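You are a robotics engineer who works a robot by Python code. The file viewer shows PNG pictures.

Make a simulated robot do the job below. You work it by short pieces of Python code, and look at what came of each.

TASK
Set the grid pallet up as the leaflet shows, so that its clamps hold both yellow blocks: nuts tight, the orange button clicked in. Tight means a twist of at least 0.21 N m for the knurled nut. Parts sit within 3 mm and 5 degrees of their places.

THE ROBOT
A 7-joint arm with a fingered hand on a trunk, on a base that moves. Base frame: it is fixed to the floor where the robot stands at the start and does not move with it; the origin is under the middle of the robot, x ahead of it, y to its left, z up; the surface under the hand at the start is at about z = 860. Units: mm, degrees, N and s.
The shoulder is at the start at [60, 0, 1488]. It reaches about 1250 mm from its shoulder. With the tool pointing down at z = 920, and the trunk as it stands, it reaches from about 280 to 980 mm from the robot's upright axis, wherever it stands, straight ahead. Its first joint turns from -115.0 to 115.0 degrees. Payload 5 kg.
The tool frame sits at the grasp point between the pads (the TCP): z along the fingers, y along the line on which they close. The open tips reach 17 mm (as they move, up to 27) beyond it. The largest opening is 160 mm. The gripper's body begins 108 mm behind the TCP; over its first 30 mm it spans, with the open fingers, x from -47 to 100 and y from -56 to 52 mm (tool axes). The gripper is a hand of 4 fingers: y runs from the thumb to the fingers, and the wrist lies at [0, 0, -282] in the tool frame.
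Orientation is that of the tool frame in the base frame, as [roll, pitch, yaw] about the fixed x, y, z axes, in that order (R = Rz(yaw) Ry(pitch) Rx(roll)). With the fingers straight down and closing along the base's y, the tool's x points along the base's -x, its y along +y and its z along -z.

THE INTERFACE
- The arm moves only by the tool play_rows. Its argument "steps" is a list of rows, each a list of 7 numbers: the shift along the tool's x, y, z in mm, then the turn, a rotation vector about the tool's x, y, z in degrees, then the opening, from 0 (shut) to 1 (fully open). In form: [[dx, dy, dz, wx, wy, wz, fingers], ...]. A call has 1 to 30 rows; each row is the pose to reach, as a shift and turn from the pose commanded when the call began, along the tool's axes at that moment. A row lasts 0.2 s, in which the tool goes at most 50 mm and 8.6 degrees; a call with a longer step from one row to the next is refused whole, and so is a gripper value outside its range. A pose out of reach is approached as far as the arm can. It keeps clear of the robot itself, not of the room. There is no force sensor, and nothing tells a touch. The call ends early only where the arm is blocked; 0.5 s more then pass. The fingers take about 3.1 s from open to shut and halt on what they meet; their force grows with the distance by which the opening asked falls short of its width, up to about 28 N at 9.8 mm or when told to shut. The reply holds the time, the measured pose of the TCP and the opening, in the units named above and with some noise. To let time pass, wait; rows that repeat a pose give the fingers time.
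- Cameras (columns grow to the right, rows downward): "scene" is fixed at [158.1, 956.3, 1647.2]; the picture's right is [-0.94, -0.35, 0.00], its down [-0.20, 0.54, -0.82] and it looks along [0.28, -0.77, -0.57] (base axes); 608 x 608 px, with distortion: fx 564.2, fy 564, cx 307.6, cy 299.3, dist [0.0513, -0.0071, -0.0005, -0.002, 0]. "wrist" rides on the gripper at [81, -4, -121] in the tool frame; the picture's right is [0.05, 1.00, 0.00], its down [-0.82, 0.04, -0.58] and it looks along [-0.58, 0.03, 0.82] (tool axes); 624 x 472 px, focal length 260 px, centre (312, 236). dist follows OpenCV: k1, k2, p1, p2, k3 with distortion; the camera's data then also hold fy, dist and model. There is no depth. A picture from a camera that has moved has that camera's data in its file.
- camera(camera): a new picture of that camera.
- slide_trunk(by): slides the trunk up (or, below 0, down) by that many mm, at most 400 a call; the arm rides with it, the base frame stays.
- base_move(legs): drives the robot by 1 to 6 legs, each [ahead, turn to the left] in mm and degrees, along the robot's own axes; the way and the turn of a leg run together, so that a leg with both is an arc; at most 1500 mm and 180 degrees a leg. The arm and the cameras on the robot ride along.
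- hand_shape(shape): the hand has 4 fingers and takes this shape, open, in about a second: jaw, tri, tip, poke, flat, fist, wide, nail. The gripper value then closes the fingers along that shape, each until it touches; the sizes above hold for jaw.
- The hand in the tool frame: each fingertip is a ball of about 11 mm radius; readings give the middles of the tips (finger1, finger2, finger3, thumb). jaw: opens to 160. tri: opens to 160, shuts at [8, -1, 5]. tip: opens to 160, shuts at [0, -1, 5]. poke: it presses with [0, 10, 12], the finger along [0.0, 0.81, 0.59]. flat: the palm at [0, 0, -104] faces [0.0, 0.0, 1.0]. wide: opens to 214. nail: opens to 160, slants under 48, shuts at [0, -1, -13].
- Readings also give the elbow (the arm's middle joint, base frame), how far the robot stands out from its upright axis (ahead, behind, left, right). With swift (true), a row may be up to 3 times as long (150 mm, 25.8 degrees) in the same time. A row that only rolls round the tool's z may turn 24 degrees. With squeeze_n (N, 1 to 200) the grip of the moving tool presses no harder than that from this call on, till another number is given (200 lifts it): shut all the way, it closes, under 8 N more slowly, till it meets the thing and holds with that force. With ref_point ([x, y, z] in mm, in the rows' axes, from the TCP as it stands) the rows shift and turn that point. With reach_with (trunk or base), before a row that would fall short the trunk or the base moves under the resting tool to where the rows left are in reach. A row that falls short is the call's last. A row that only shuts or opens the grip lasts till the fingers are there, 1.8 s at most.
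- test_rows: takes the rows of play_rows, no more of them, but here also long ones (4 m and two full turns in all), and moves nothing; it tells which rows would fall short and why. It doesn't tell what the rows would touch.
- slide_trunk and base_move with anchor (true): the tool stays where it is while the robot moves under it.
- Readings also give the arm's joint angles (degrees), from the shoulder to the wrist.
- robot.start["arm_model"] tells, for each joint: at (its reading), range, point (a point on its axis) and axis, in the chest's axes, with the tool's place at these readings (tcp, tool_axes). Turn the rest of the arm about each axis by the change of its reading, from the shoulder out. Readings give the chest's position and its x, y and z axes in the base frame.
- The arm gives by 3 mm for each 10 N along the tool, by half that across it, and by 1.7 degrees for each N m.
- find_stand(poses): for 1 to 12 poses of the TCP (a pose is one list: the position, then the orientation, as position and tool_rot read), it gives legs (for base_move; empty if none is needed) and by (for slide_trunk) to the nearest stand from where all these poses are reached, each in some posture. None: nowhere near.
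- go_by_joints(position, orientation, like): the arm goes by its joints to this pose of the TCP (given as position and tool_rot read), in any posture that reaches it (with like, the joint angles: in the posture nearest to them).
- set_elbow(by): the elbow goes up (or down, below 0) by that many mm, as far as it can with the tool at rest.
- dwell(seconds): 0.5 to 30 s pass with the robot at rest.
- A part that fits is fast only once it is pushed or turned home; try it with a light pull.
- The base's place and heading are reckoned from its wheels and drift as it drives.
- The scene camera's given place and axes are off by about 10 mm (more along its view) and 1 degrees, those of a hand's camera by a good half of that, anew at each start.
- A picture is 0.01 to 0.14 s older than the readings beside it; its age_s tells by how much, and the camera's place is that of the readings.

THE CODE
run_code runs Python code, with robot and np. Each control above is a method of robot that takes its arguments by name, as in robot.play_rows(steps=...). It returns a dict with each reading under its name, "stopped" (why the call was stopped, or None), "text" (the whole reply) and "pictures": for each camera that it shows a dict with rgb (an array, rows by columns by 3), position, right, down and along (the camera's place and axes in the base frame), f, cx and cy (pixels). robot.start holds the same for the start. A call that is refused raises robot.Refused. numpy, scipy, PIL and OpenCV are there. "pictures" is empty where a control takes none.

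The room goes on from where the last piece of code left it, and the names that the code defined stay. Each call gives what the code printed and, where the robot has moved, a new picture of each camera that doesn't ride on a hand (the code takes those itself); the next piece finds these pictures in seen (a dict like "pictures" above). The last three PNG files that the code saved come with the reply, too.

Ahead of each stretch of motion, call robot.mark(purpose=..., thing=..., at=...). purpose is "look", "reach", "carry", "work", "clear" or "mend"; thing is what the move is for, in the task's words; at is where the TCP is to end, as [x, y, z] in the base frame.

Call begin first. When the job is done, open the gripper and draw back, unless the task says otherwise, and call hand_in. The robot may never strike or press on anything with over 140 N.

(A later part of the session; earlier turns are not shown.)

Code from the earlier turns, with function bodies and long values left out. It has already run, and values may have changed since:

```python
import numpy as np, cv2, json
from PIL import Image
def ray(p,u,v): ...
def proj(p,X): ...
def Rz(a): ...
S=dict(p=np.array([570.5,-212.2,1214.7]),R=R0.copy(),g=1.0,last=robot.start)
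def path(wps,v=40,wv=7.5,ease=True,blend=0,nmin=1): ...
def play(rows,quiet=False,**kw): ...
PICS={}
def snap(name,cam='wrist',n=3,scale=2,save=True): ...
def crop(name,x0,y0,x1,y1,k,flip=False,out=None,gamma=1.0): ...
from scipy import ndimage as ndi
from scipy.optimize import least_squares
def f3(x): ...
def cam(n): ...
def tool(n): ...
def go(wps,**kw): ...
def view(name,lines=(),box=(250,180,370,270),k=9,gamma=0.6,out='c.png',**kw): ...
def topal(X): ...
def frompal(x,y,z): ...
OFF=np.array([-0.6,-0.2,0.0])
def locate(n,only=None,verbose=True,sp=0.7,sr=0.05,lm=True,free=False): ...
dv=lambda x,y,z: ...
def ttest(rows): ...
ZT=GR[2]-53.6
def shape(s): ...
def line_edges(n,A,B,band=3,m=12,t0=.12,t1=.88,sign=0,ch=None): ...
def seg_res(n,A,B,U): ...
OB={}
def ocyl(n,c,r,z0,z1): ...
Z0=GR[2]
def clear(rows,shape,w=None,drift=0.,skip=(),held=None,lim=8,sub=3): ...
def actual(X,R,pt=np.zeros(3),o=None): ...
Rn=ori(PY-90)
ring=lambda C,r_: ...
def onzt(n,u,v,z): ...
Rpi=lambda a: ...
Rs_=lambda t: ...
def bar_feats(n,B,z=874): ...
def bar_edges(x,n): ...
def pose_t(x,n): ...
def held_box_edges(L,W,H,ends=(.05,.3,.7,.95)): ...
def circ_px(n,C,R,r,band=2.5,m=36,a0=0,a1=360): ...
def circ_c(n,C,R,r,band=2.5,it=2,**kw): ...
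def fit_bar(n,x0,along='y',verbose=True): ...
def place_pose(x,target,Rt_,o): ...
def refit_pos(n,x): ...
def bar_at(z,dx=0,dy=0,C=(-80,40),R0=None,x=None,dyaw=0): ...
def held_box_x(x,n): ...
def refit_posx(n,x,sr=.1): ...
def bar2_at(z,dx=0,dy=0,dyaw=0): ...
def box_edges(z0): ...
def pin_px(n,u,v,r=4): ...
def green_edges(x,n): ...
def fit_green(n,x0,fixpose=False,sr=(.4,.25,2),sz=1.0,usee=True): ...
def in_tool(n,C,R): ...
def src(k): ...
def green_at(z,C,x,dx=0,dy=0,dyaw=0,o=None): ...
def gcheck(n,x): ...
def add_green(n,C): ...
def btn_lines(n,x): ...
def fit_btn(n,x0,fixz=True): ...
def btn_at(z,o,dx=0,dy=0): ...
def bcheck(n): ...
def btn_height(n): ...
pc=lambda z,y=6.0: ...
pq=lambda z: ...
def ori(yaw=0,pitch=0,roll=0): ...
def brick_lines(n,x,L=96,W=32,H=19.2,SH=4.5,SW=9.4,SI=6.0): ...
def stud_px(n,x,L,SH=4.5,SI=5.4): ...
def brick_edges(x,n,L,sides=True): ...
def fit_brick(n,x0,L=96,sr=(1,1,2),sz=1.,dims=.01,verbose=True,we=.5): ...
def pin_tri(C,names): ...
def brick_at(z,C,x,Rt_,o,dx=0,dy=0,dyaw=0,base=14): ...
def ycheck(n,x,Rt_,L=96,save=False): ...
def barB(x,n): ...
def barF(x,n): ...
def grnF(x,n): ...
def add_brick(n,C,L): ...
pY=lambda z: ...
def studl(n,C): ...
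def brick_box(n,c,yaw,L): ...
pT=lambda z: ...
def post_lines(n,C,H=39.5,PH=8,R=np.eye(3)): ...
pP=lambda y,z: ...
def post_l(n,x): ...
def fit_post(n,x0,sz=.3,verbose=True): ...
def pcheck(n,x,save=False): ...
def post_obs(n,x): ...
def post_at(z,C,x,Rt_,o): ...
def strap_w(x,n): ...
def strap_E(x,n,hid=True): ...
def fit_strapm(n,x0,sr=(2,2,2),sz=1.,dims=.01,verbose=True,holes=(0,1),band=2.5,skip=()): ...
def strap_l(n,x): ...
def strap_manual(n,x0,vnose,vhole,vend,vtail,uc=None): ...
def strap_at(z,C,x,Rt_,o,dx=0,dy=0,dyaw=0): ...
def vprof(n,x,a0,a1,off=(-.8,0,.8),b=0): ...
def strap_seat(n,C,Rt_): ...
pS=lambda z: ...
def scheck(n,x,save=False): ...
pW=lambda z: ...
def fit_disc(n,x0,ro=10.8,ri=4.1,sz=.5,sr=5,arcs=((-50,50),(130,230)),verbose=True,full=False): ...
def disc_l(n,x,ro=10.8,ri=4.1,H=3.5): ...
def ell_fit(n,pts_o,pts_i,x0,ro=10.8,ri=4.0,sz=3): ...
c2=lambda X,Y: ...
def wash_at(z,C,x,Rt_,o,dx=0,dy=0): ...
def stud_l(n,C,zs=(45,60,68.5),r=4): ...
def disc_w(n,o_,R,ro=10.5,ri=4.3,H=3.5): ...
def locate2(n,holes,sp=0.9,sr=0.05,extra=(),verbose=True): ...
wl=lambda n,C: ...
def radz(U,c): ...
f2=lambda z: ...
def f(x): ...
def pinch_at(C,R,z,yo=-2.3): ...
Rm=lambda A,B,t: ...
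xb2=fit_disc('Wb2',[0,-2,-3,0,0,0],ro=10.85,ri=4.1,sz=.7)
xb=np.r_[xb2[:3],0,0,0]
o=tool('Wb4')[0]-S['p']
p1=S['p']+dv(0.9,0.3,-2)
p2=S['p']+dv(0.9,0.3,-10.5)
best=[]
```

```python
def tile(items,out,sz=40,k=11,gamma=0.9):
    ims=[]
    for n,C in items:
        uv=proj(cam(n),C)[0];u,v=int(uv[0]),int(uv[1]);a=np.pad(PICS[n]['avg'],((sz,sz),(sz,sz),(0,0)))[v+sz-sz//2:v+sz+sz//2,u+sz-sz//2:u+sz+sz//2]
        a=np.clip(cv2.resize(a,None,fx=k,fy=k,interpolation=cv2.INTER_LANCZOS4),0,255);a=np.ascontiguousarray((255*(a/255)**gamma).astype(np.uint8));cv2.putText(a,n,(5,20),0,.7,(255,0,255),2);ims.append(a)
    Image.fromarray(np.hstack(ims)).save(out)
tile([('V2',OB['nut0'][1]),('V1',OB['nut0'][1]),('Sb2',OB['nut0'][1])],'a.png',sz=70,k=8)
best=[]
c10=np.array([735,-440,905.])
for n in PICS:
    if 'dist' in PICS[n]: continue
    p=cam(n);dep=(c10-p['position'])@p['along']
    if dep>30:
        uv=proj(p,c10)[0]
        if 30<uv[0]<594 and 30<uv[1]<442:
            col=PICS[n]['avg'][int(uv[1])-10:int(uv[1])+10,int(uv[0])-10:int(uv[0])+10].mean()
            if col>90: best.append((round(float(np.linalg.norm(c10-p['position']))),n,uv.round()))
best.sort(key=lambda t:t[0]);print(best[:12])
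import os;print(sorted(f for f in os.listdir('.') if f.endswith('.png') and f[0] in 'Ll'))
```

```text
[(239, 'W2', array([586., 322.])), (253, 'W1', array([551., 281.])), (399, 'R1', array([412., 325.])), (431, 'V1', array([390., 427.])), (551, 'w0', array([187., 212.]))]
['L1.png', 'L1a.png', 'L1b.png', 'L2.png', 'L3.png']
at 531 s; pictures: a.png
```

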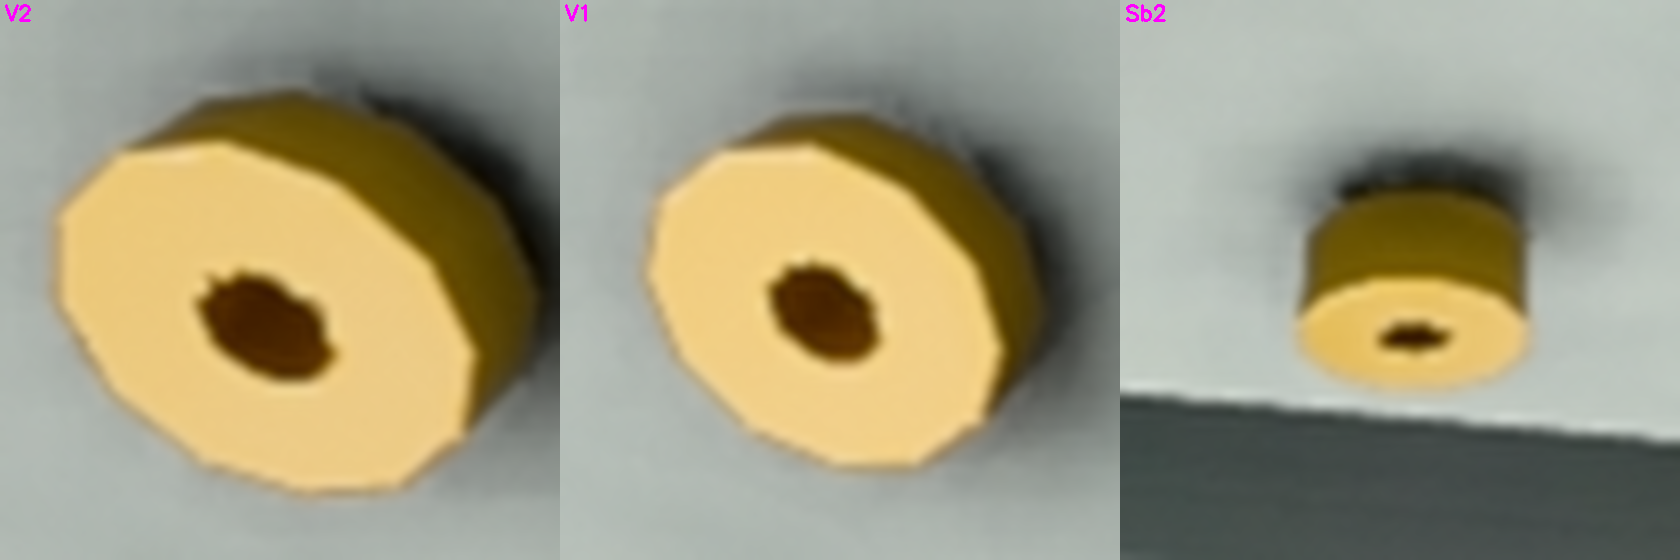

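```python
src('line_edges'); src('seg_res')
def nut_V(o_,R,Rr,H):
    "vertices; R's z points down, o_ is the top's centre"
    a=np.radians(np.arange(13)*30.+15);T=np.c_[Rr*np.cos(a),Rr*np.sin(a),0*a]
    return o_+T@R.T,o_+(T+[0,0,H])@R.T
def nut_l(n,o_,R,Rr,H,ri=3.5):
    T,B=nut_V(o_,R,Rr,H);p=cam(n);t=np.linspace(0,6.3,40)
    return [(proj(p,T),(255,0,255)),(proj(p,B),(0,255,255)),(proj(p,o_+np.c_[ri*np.cos(t),ri*np.sin(t),0*t]@R.T),(0,255,0))]
uv=proj(cam('V2'),OB['nut0'][1])[0];u0,v0=int(uv[0])-35,int(uv[1])-35
top=np.array([(222,141),(122,153),(58,215),(53,290),(108,395),(203,463),(310,494),(398,487),(465,432),(475,355),(432,265),(338,183)])/8+[u0,v0]
bot=np.array([(298,90),(410,122),(497,203),(540,297),(208,101)])/8+[u0,v0]
p=cam('V2')
def f(x):
    T,B=nut_V(np.array([x[0],x[1],ZT+x[4]]),Rz(x[2])@Rn,x[3],x[4]);a=proj(p,T[:12]);b=proj(p,B[:12])
    return np.concatenate([q-a[np.argmin(np.linalg.norm(a-q,axis=1))] for q in top]+[q-b[np.argmin(np.linalg.norm(b-q,axis=1))] for q in bot])
o=min((least_squares(f,[347,-474,ph,14.5,12]) for ph in(0,10,20)),key=lambda o:o.cost);print(o.x,np.sqrt(np.mean(o.fun**2)))
N0=o.x.copy()
for i,n in enumerate(('V2','Sb2')):
    uv=proj(cam(n),OB['nut0'][1])[0];u,v=int(uv[0]),int(uv[1])
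    view(n,lines=nut_l(n,np.array([N0[0],N0[1],ZT+N0[4]]),Rz(N0[2])@Rn,N0[3],N0[4]),box=(u-35,v-35,u+35,v+35),k=10,gamma=.9,out='ab'[i]+'.png')
```

```text
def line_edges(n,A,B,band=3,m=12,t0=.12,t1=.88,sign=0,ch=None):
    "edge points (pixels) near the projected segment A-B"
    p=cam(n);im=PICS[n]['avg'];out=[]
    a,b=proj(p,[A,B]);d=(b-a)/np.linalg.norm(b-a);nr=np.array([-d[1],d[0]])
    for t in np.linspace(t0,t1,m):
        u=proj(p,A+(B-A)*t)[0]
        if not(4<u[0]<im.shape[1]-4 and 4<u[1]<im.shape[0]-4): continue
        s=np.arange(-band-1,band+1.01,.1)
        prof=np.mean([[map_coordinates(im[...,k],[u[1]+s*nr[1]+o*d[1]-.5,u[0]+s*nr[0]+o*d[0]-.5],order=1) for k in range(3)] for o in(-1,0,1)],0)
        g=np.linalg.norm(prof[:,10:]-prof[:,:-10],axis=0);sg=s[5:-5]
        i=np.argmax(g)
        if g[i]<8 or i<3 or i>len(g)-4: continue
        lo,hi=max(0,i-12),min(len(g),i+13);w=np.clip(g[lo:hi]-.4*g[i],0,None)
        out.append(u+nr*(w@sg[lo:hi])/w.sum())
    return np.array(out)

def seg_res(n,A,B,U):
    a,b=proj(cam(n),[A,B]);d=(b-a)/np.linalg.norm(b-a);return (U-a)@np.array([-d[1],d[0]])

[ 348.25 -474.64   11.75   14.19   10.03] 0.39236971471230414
at 531 s; pictures: a.png, b.png
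```

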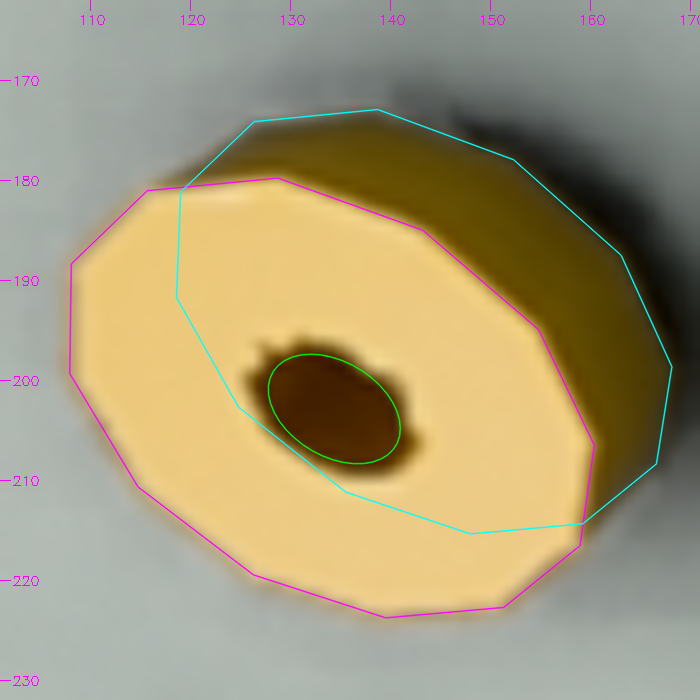

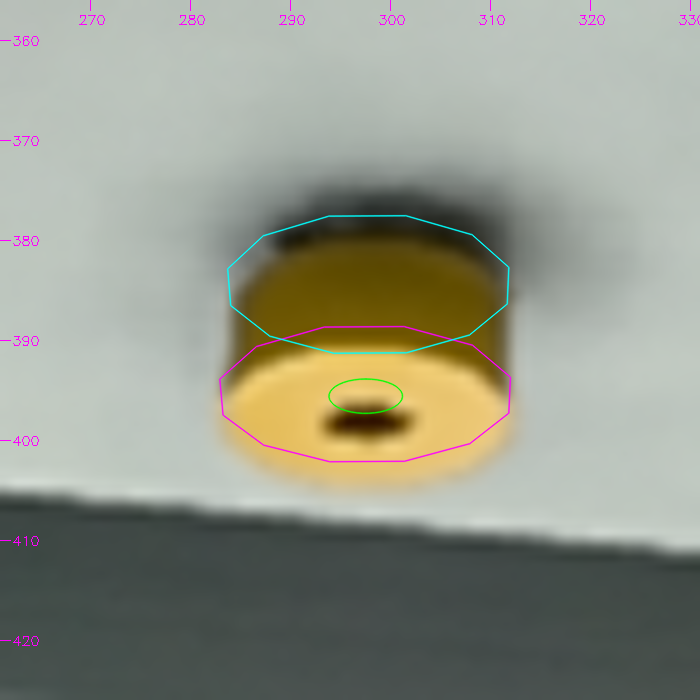

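View /tmp/nonexistent.png

```text
The path /tmp/nonexistent.png does not exist. Please provide a valid path.
```

```python
def fit_nut(names,x0,sg=(3,3,3,5,.5,1.5),verbose=True,band=3):
    "x: top centre (base), turn, corner radius, head height"
    x0=np.array(x0,float);x=x0.copy()
    def E(x,n):
        T,B=nut_V(x[:3],Rz(x[3])@Rn,x[4],x[5]);cp=cam(n)['position'];out=[]
        for i in range(12):
            m=(T[i]+T[i+1])/2;nr=m-x[:3];nr/=np.linalg.norm(nr);v=cp-m;v/=np.linalg.norm(v)
            out.append((T[i],T[i+1],True));out.append((B[i],B[i+1],nr@v>.25))
        return out
    for it in range(4):
        obs=[(n,j,line_edges(n,e[0],e[1],band if it<2 else 1.4,m=3,t0=.25,t1=.75)) for n in names for j,e in enumerate(E(x,n)) if e[2]];obs=[o for o in obs if len(o[2])]
        def f(x_):
            EE={n:E(x_,n) for n in names};return np.concatenate([seg_res(n,*EE[n][j][:2],U)/.35 for n,j,U in obs]+[(x_-x0)/sg])
        o=least_squares(f,x,loss='soft_l1');x=o.x
    if verbose: print(names,x.round(2),'top over table',round(x[2]-ZT,2),'rms',round(float(np.sqrt(np.mean(o.fun[:-6]**2))*.35),2),len(obs))
    return x
for nm in (['V2','Sb2'],['V1','Sb1'],['V2','V1','Sb1','Sb2','Sb3'],['V2','R2','R4']):
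    xn0=fit_nut(nm,[348.25,-474.6,ZT+12,11.75,14.2,10])
print([k for k in PICS if k[0]=='L'])
Image.open('L3.png').save('a.png');Image.open('L2.png').save('b.png')
```

```text
['V2', 'Sb2'] [ 348.05 -471.34  873.63   12.37   13.71    9.83] top over table 13.51 rms 0.29 33
['V1', 'Sb1'] [ 347.63 -471.79  874.19   11.95   13.75   14.18] top over table 14.07 rms 0.47 30
['V2', 'V1', 'Sb1', 'Sb2', 'Sb3'] [ 347.93 -472.63  872.75   12.52   13.71   11.29] top over table 12.63 rms 0.73 78
['V2', 'R2', 'R4'] [ 347.99 -470.75  874.38   12.42   13.69    9.9 ] top over table 14.26 rms 0.45 43
['L1', 'L2', 'L3', 'L4', 'L5', 'L6', 'L7']
at 531 s; pictures: a.png, b.png
```

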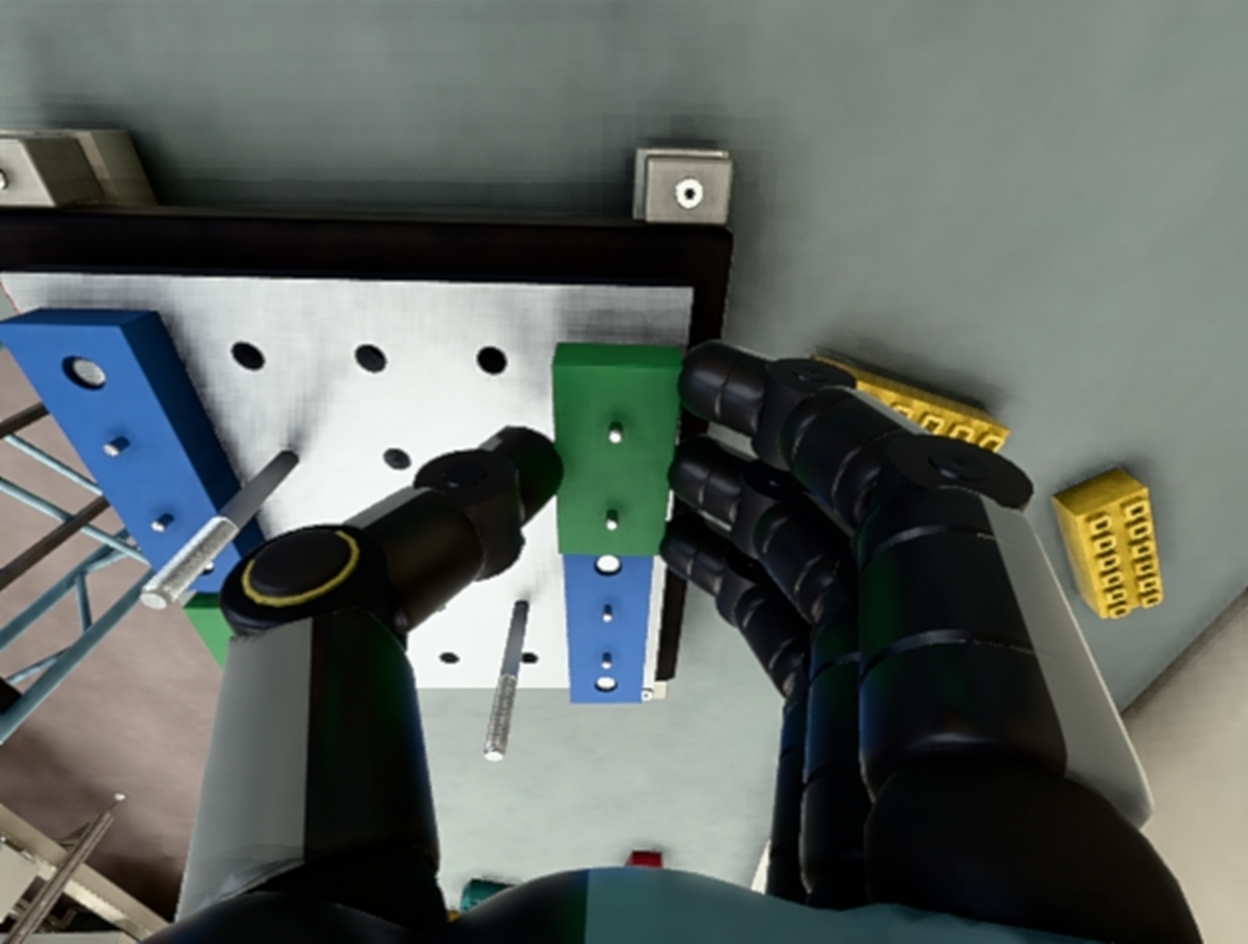

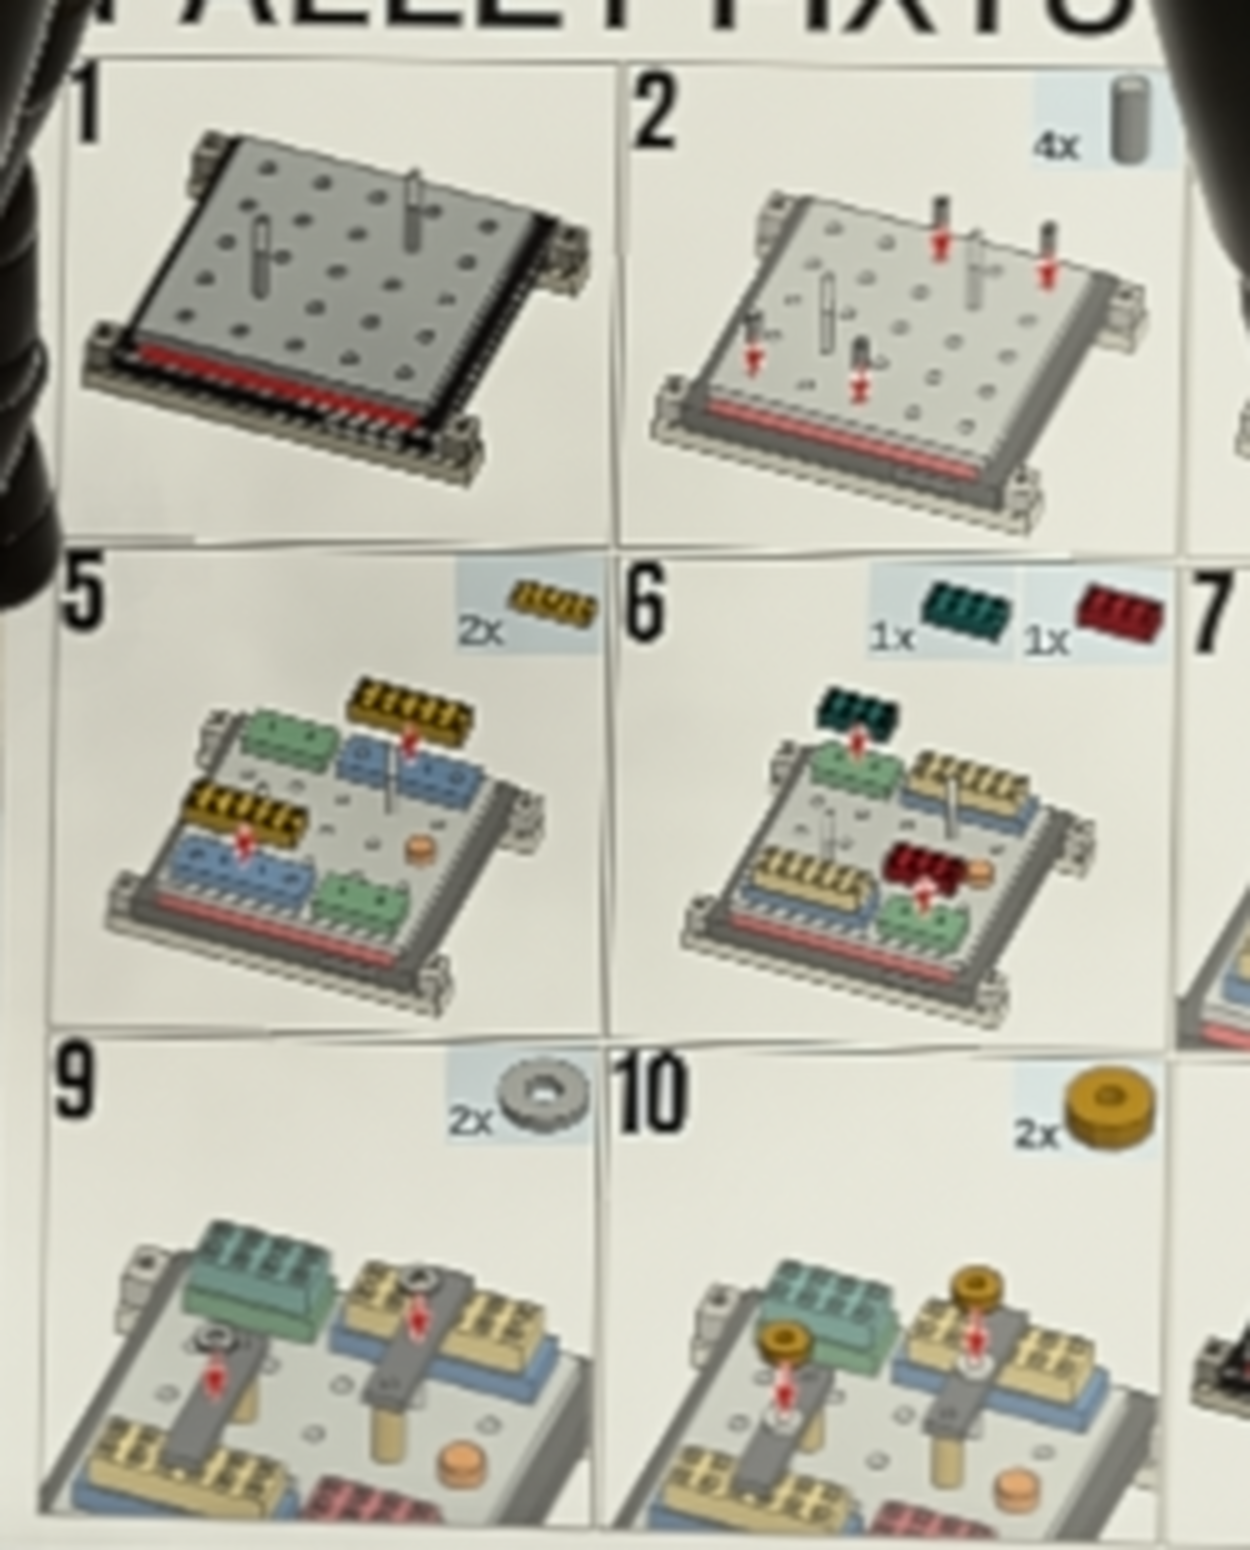

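```python
xn0=np.array([348.0,-471.2,ZT+13.9,12.4,13.7,10])
ocyl('nut0',xn0[:2],13.7,ZT,ZT+14)
Rn0=Rz(12.4)@Rn
pre=np.array([xn0[0],xn0[1],ZT+62])-Rn0@[0,-1,0]-OFF
g=S['g']
rows=path([(S['p']+[0,0,36],Rn,g),(frompal(20,-130,100),Rm(Rn,Rn0,.15),g),(pre+[20,60,35],Rn0,g),(pre,Rn0,g)],v=46,blend=0.8)
print(len(rows));clear(rows,'nail',lim=15);print(ttest(rows))
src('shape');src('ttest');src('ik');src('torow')
```

```text
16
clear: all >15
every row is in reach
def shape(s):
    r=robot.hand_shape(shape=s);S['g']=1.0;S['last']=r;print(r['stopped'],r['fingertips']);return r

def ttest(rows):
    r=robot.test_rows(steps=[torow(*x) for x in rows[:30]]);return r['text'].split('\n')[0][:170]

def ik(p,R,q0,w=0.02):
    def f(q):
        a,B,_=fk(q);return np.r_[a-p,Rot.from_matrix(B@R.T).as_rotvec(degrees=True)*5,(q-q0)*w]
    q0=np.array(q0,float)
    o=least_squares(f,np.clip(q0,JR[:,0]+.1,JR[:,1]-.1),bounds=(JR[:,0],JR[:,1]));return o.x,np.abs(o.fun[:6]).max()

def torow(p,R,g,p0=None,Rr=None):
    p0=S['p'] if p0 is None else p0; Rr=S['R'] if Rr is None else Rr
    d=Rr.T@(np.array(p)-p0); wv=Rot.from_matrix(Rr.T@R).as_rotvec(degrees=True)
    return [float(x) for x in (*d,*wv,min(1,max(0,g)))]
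at 531 s; pictures: scene
```

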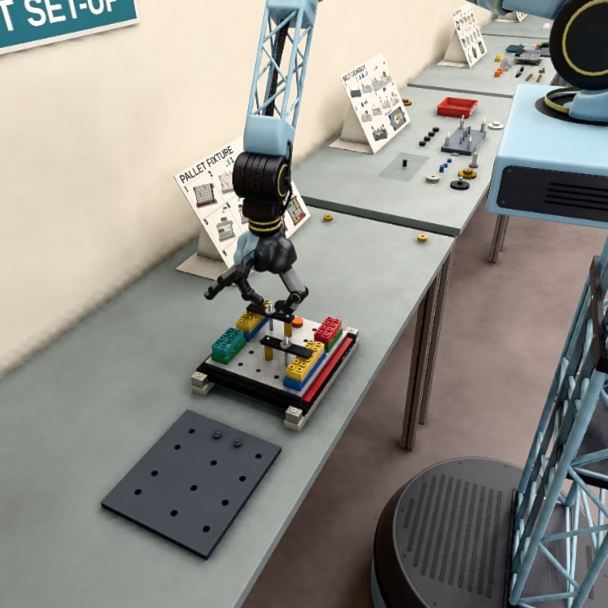

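```python
robot.mark(purpose='clear',thing='washer on the back stud',at=list(S['p']+[0,-25,50]))
go([(S['p']+[0,0,25],Rn,g),(S['p']+[-3,-25,50],Rn,g)],v=25,blend=.5,quiet=True)
robot.mark(purpose='reach',thing='first knurled nut',at=list(pre))
shape('jaw')
g=44/160
pre=np.array([xn0[0],xn0[1],ZT+45])-Rn0@[0,-1,0]-OFF
rows=path([(frompal(15,-150,100),Rm(Rn,Rn0,.15),g),(pre+[15,45,35],Rn0,g),(pre,Rn0,g)],v=46,blend=0.8)
rows=[(p,R,g) for p,R,_ in rows]
clear(rows,'jaw',w=120,lim=12)
play(rows)
snap('Na0'); PICS['Na0']['e']=np.zeros(6)
xa=fit_nut(['Na0'],xn0,sg=(3,3,.7,5,.3,.5))
xa=fit_nut(['Na0','V2','Sb2','R2'],xn0)
view('Na0',lines=nut_l('Na0',xa[:3],Rz(xa[3])@Rn,xa[4],xa[5]),box=(255,160,355,250),k=10,gamma=.9,out='a.png')
```

```text
None [[29.6, 92.2, 5.9], [0.0, 87.2, 7.2], [-29.8, 91.8, 5.8], [0.0, -87.2, 5.8]]
clear: all >12
t 536.4 pos [348.8, -471.9, 907.0] rot [179.8, -0.1, 96.2] open 44.0 q [51.5, 67.4, -8.0, 108.8, 62.4, 8.6, -122.9]  
   cmd [ 349.59 -470.89  905.12] err [-0.79 -1.01  1.88] rot err [ 0.12 -0.19  0.09]
['Na0'] [ 347.69 -470.99  873.96   11.56   13.7     9.32] top over table 13.84 rms 0.1 15
['Na0', 'V2', 'Sb2', 'R2'] [ 347.93 -471.09  873.91   11.62   13.69    9.79] top over table 13.79 rms 0.35 62
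at 536 s; pictures: scene, Na0.png, a.png
```

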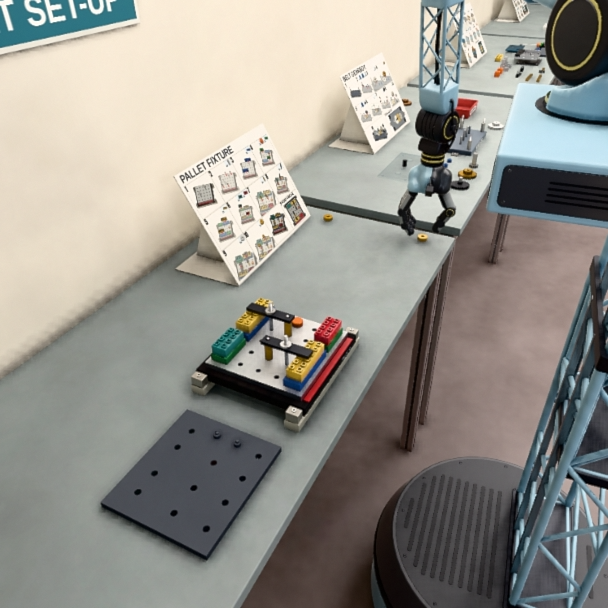

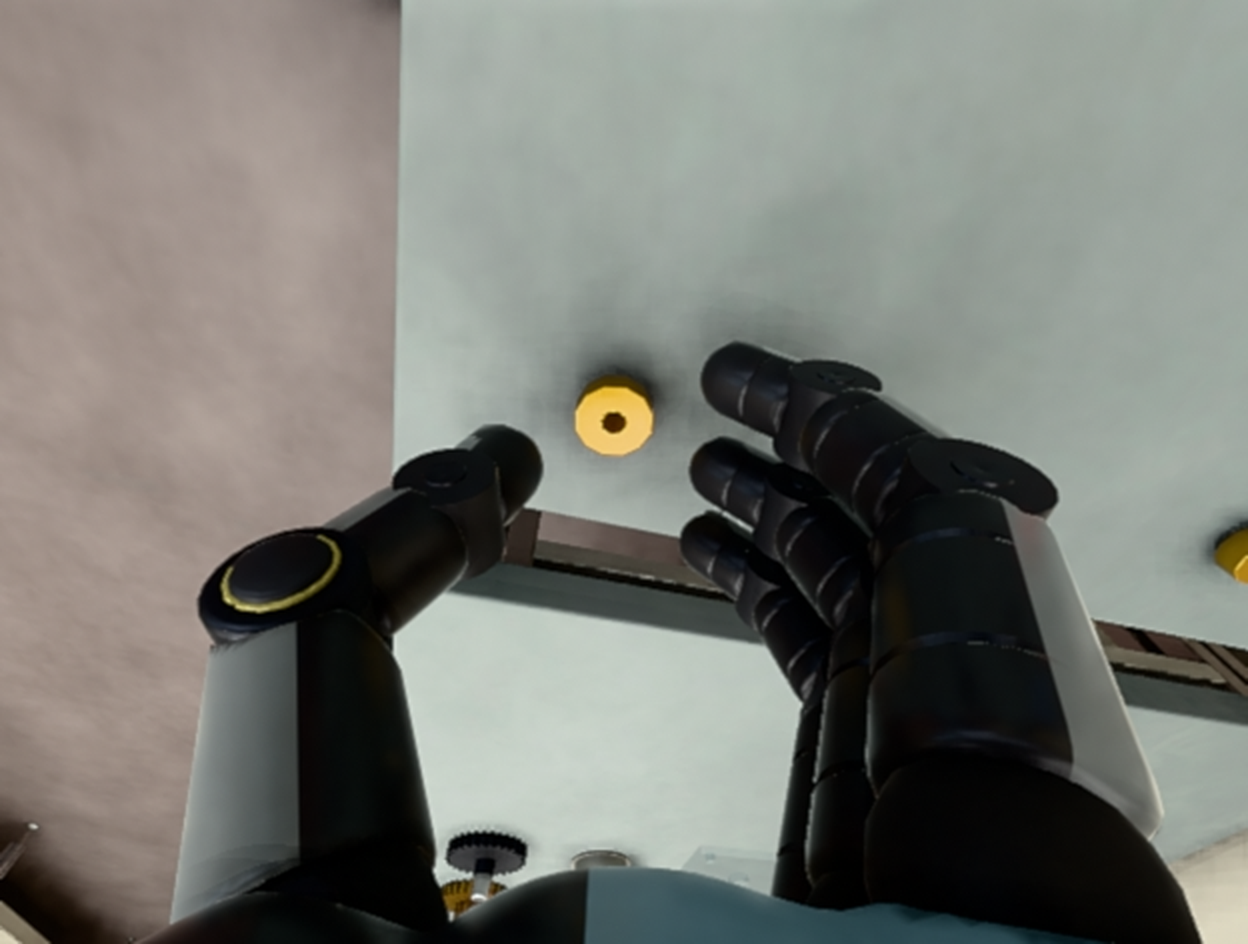

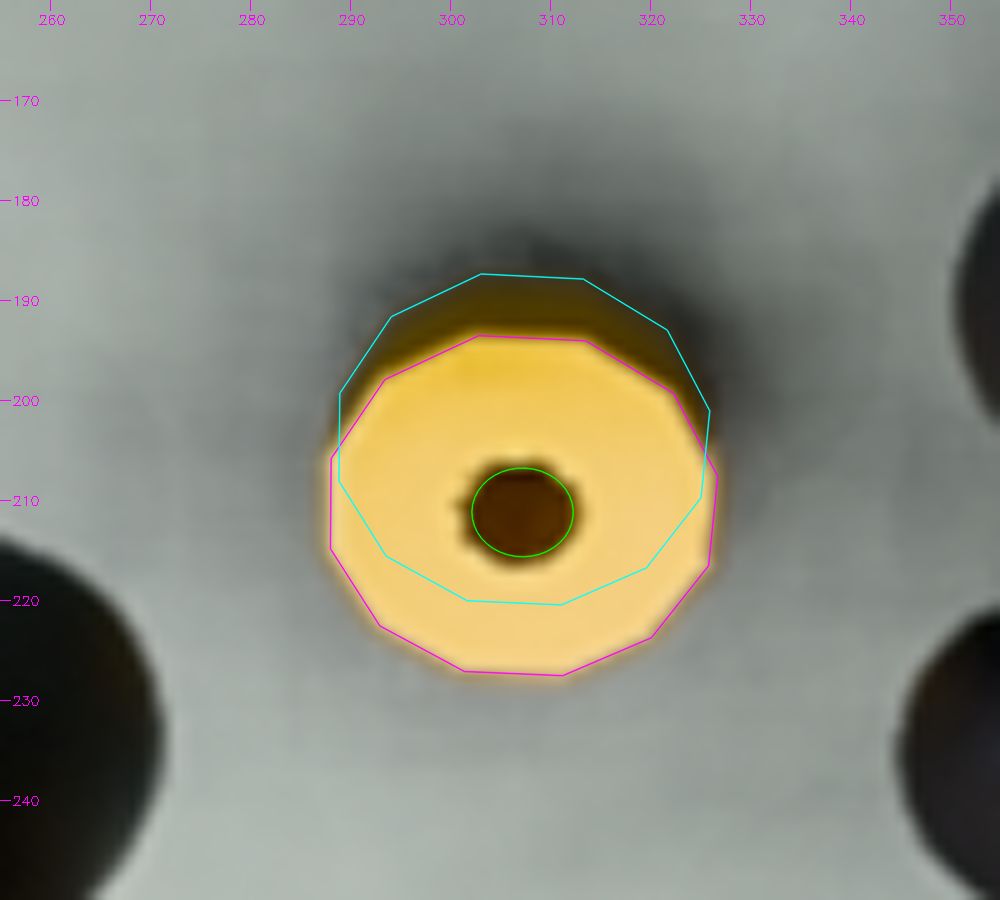

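```python
def fit_nutt(n,x0,sz=.7,sr=(2,2,5),dims=(.05,.05),verbose=True,band=3,skip=(),hole=True,sxy=3):
    "x: top centre and rotvec in the tool frame, corner radius, head height"
    x0=np.array(x0,float);x=x0.copy();p=cam(n);cp=p['position'];sg=np.r_[sxy,sxy,sz,sr,dims]
    def E(x):
        o_,R=pose_t(x,n);T,B=nut_V(o_,R,x[6],x[7]);out=[]
        for i in range(12):
            m=(T[i]+T[i+1])/2;nr=m-o_;nr/=np.linalg.norm(nr);v=cp-m;v/=np.linalg.norm(v)
            ny=abs(nr@tool(n)[1][:,1]);ok=ny<skip if skip else True
            out.append((T[i],T[i+1],ok));out.append((B[i],B[i+1],nr@v>.25 and ok))
        return out
    for it in range(4):
        obs=[(j,line_edges(n,e[0],e[1],band if it<2 else 1.3,m=3,t0=.25,t1=.75)) for j,e in enumerate(E(x)) if e[2]];obs=[o for o in obs if len(o[1])]
        def f(x_):
            EE=E(x_);return np.concatenate([seg_res(n,*EE[j][:2],U)/(.2 if j%2==0 else .6) for j,U in obs]+[(x_-x0)/sg])
        o=least_squares(f,x,loss='soft_l1');x=o.x
    if verbose: print(n,x.round(2),'rms',round(float(np.sqrt(np.mean(o.fun[:-8]**2))*.2),2),len(obs))
    return x
def nutt_l(n,x): return nut_l(n,*pose_t(x,n),x[6],x[7],ri=4.0)
xn0=np.array([347.8,-471.05,873.9,11.6,13.7,9.8])
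Rn0=Rz(11.6)@Rn
o=tool('Na0')[0]-S['p'];print(o)
tg=np.array([xn0[0],xn0[1],ZT+19.9])-Rn0@[0,-1,0]-(.4*o+.6*OFF)
robot.mark(purpose='reach',thing='first knurled nut',at=list(tg))
g=40/160
go([(tg+[0,0,8],Rn0,g),(tg,Rn0,g)],v=9)
snap('Na1',save=False); PICS['Na1']['e']=np.zeros(6)
x1=fit_nutt('Na1',np.r_[in_tool('Na1',xn0[:3],Rn0),13.7,9.8],sr=(.2,.2,3))
print(S['last']['fingertips'],tool('Na1')[0][2]-ZT)
view('Na1',lines=nutt_l('Na1',x1),box=(245,185,365,275),k=10,gamma=.8,out='a.png')
```

```text
[-0.33 -1.63  0.19]
t 537.7 pos [349.2, -471.5, 880.2] rot [179.9, -0.1, 95.1] open 40.3 q [53.1, 70.2, -6.1, 106.9, 62.6, 6.6, -122.7]  
   cmd [ 349.29 -470.19  879.94] err [-0.09 -1.31  0.26] rot err [ 0.11 -0.09 -0.21]
Na1 [ 0.07 -1.88  5.03 -0.13 -0.23 -0.96 13.74  9.79] rms 0.11 15
[[30.2, 30.0, 5.7], [-0.2, 31.0, 6.4], [-30.0, 30.7, 6.4], [0.3, -33.0, 4.6]] 19.516513552690526
at 538 s; pictures: scene, a.png
```

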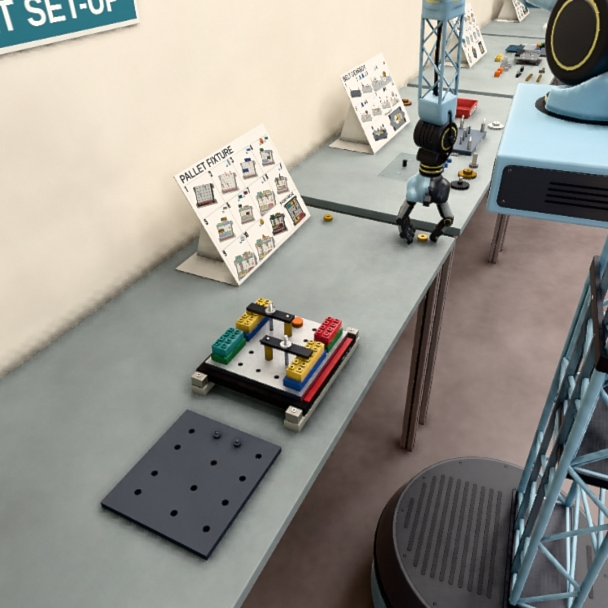

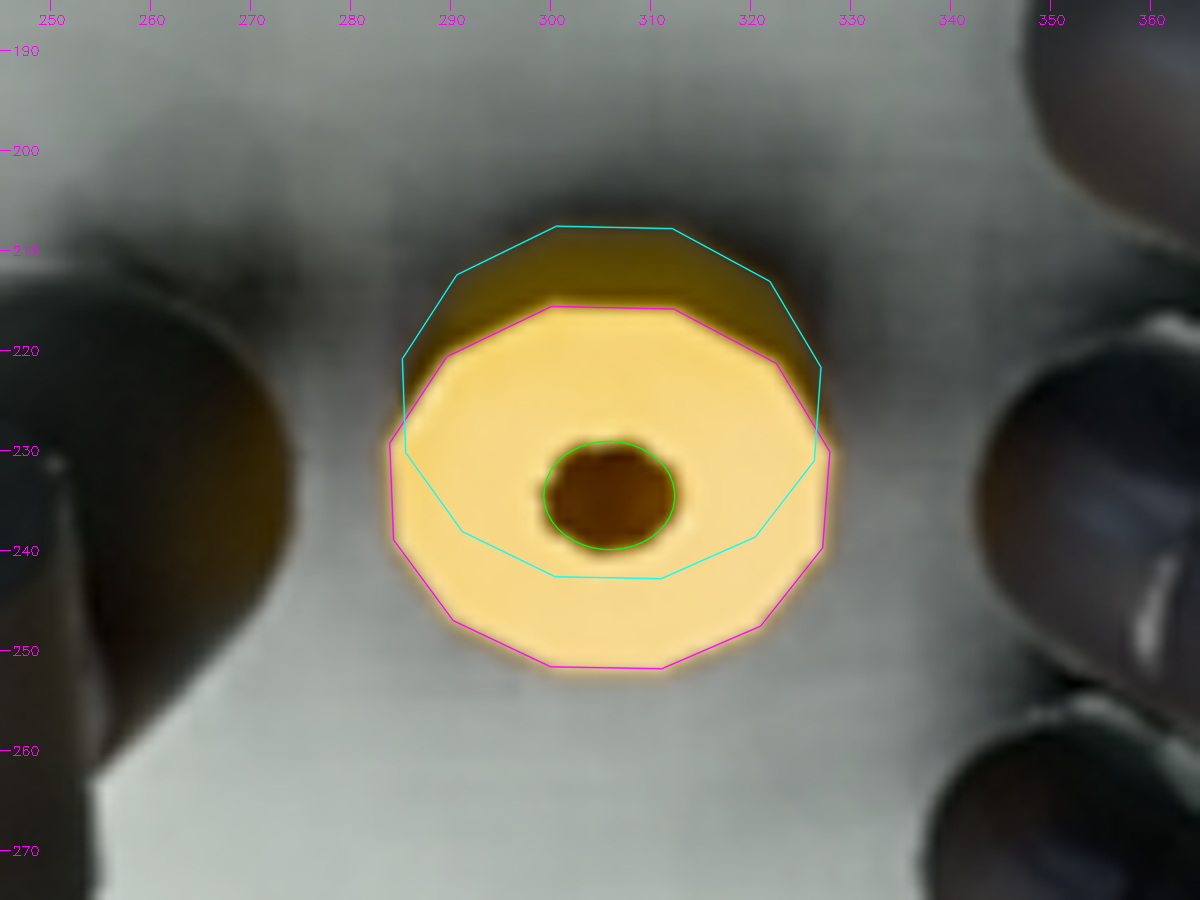

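```python
p1=S['p']+Rn0@np.array([0,-1.3,0])
play([(p1,Rn0,30/160),(p1,Rn0,0)],squeeze_n=10)
robot.mark(purpose='carry',thing='first knurled nut to the back stud',at=list(frompal(40,-40,90)))
go([(p1+[0,0,25],Rn0,0)],v=12,ease=False)
print(S['last']['fingertips'])
snap('Na2',save=False); PICS['Na2']['e']=np.zeros(6)
x2=fit_nutt('Na2',np.r_[0,-.5,5,0,0,0,13.7,9.8],sr=(4,4,5),skip=.95)
view('Na2',lines=nutt_l('Na2',x2),box=(245,185,365,275),k=10,gamma=.8,out='a.png')
```

```text
t 539.2 pos [348.5, -469.9, 879.8] rot [179.8, 0.0, 95.1] open 18.3 q [53.4, 70.1, -5.7, 107.0, 62.5, 6.3, -122.9]  
   cmd [ 347.99 -470.31  879.94] err [ 0.51  0.41 -0.14] rot err [ 0.02 -0.2  -0.21]
t 540.3 pos [347.2, -471.3, 905.9] rot [179.8, 0.0, 95.1] open 5.1 q [52.4, 67.4, -7.1, 109.0, 61.7, 7.6, -121.6]  
   cmd [ 347.99 -470.31  904.94] err [-0.79 -0.99  0.96] rot err [ 0.02 -0.2  -0.21]
[[30.7, 6.6, 5.6], [-0.1, 16.3, 6.3], [-30.2, 7.3, 6.0], [-0.7, -16.8, 3.5]]
Na2 [-2.72 -1.68  4.9  17.51 14.38 -5.35 13.7   9.8 ] rms 0.18 5
at 540 s; pictures: scene, a.png
```

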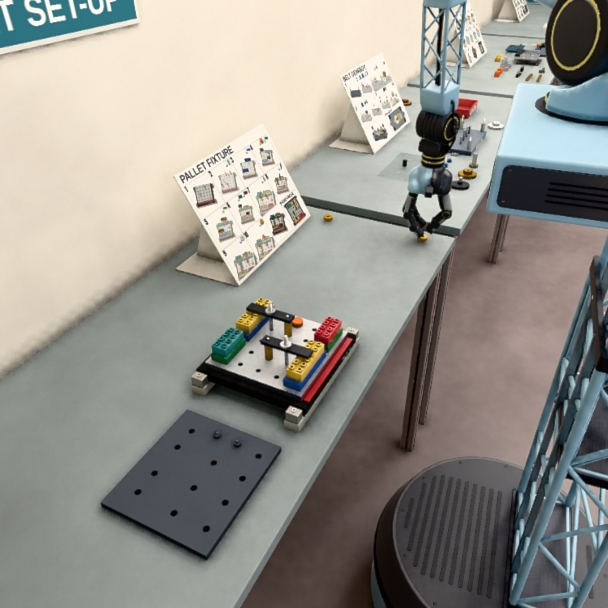

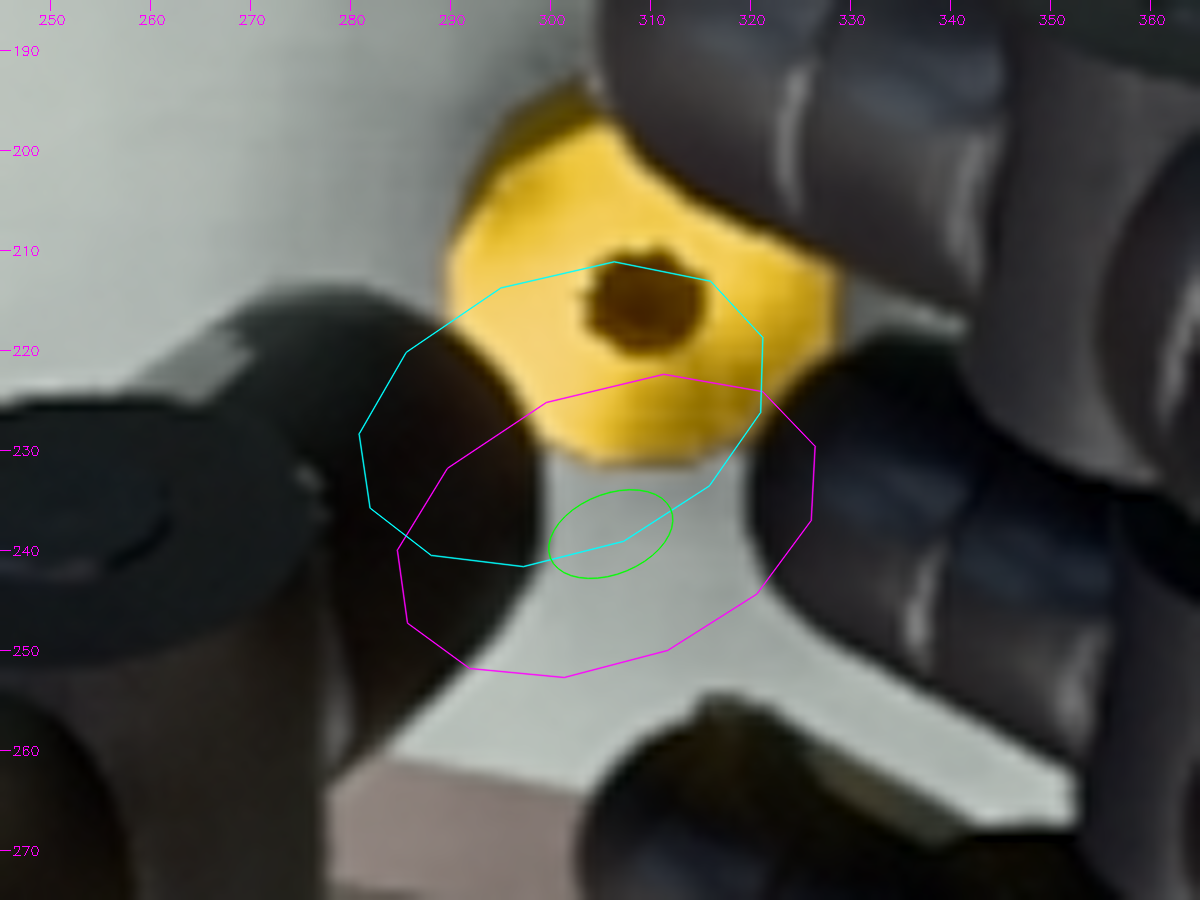

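```python
xa=fit_nut(['Na2'],np.r_[xn0[:2]+[1.5,0],xn0[2:]],sg=(3,3,.3,15,.05,.1))
view('Na2',lines=nut_l('Na2',xa[:3],Rz(xa[3])@Rn,xa[4],xa[5]),box=(255,170,355,250),k=10,gamma=.9,out='a.png')
r=robot.camera(camera='wrist');print(r['text'][:600])
```

```text
['Na2'] [ 348.37 -471.43  873.8    14.03   13.66    9.8 ] top over table 13.69 rms 0.51 11
taken
at 540 s; pictures: a.png
```

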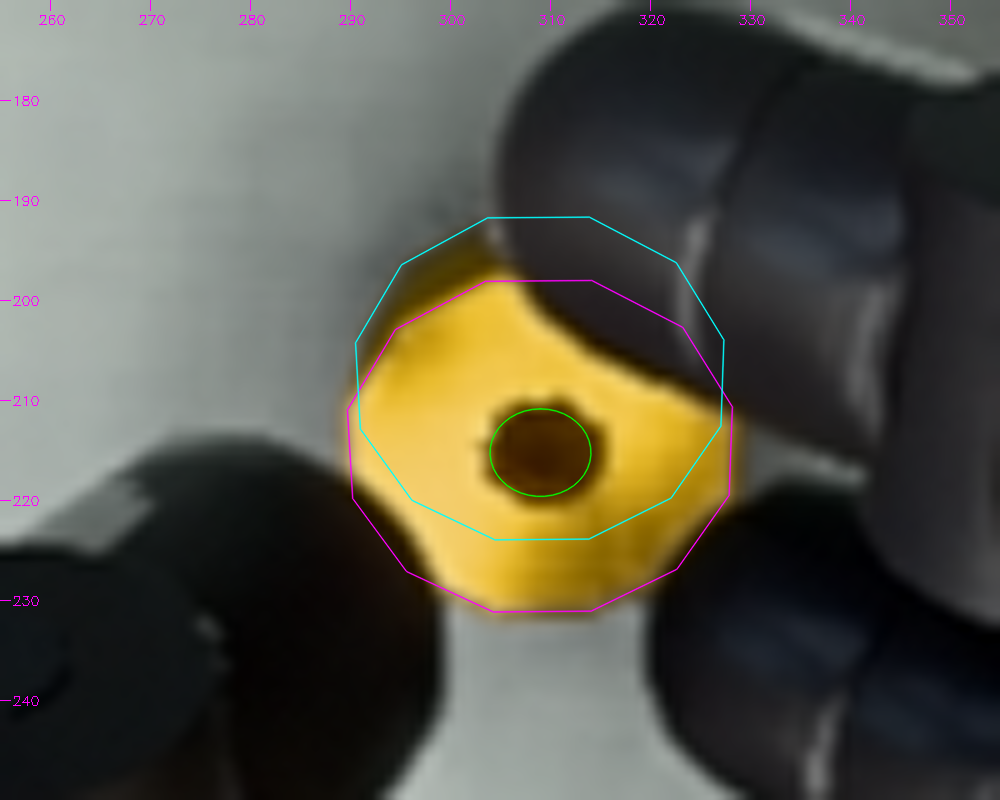

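```python
def hole_px(n,C,w=7):
    p=cam(n);uv=proj(p,C)[0];dep=np.linalg.norm(C-p['position']);k=260/((C-p['position'])@p['along'])
    im=PICS[n]['avg'];U,V=np.meshgrid(np.arange(624)+.5,np.arange(472)+.5)
    # the bright top face: its outline's centroid
    for it in range(3):
        m=(np.hypot(U-uv[0],V-uv[1])<22*k+2)
        R_,G_,B_=im[...,0],im[...,1],im[...,2]
        top=m&(R_>175)&(R_-B_>60);lab,nl=ndi.label(top)
        if nl==0: return None
        top=lab==np.argmax(np.bincount(lab[lab>0]));full=ndi.binary_fill_holes(top);hole=ndi.binary_dilation(full&~top,iterations=1)
        if hole.sum()<3: return None
        wt=np.clip(np.median(R_[top])-R_,0,None)*hole;uv=np.array([(wt*U).sum(),(wt*V).sum()])/wt.sum()
    return uv
obs=[]
for n in PICS:
    if 'dist' in PICS[n] or n in('Na2',): continue
    C=xn0[:3];p=cam(n)
    if (C-p['position'])@p['along']<30 or np.linalg.norm(C-p['position'])>480: continue
    uv=proj(p,C)[0]
    if not(12<uv[0]<612 and 12<uv[1]<460): continue
    h=hole_px(n,C)
    if h is not None and np.linalg.norm(h-uv)<6: obs.append((n,h))
def f(C):
    r=[]
    for n,h in obs:
        q,d=ray(cam(n),*h);d=d/np.linalg.norm(d);v=C-q;e=v-d*(v@d);r+=list(e/np.hypot(.6,np.linalg.norm(v)*.002))
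    return np.array(r)
o=least_squares(f,xn0[:3]);print(o.x,o.x[2]-ZT,np.sqrt(np.diag(np.linalg.inv(o.jac.T@o.jac))))
for (n,h),e in zip(obs,o.fun.reshape(-1,3)):
    v=o.x-cam(n)['position'];print(n,(v/np.linalg.norm(v)).round(2),round(np.linalg.norm(v)),e.round(1),'e' in PICS[n])
```

```text
[ 347.87 -471.5   873.81] 13.688609639886522 [0.24 0.54 0.46]
R1 [-0.36 -0.66 -0.66] 384 [-0.4  0.6 -0.4] True
R4 [-0.45 -0.79 -0.43] 317 [ 0.9 -0.2 -0.5] True
R4b [-0.45 -0.79 -0.43] 317 [ 0.9 -0.2 -0.5] False
R5 [-0.38 -0.86 -0.34] 334 [-0.2 -0.   0.3] True
R6 [-0.37 -0.83 -0.42] 345 [-0.2  0.1 -0.1] True
R7 [-0.37 -0.83 -0.42] 345 [-0.3  0.2  0. ] True
V1 [ 0.07 -0.56 -0.83] 200 [ 0.6  0.7 -0.4] True
V2 [ 0.05 -0.67 -0.74] 176 [-0.1 -0.1  0.1] False
Sb1 [ 0.07 -0.89 -0.46] 295 [-0.6  0.4 -0.8] True
Sb2 [ 0.07 -0.92 -0.39] 286 [-0.4 -0.1  0.1] False
Sb3 [ 0.07 -0.89 -0.45] 297 [-0.2 -1.1  2.1] False
Na0 [ 0.07 -0.49 -0.87] 181 [ 0.2 -0.3  0.2] True
Na1 [ 0.06 -0.56 -0.82] 160 [-0.2  0.1 -0.1] True
at 540 s; pictures: none, as the robot has not moved
```

```python
Rn0=Rz(14.5)@Rn
pre=np.array([348.4,-471.4,ZT+27])-Rn0@[0,-2.5,0]-np.array([-.6,-.9,0])
robot.mark(purpose='mend',thing='first knurled nut',at=list(pre+[0,0,-16]))
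shape('nail')
g=29/160
rows=path([(pre,Rn0,g)],v=1.6,ease=False);rows=[(p,R,g) for p,R,_ in rows];print(len(rows))
play(rows)
print(S['last']['fingertips'])
snap('Na3',save=False); PICS['Na3']['e']=np.zeros(6)
xa=fit_nut(['Na3'],[348.4,-471.4,873.8,15,13.7,9.8],sg=(3,3,.5,15,.05,.1))
view('Na3',lines=nut_l('Na3',xa[:3],Rz(xa[3])@Rn,xa[4],xa[5]),box=(245,175,365,275),k=10,gamma=.8,out='a.png')
```

```text
None [[30.0, 119.7, -11.1], [-0.4, 87.3, 8.4], [-30.4, 116.8, -8.6], [0.7, -85.7, 7.0]]
12
t 544.1 pos [351.1, -470.6, 886.3] rot [180.0, -0.1, 98.2] open 31.3 q [52.5, 69.3, -6.3, 107.4, 60.0, 6.9, -122.8]  
   cmd [ 351.47 -470.14  887.12] err [-0.37 -0.46 -0.82] rot err [ 0.1   0.01 -0.01]
[[30.4, 124.5, -14.8], [-0.2, 24.7, -11.8], [-29.0, 120.8, -10.7], [-0.3, -31.2, -12.8]]
['Na3'] [ 348.03 -471.82  873.75   11.84   13.71    9.72] top over table 13.64 rms 0.16 15
at 544 s; pictures: scene, a.png
```

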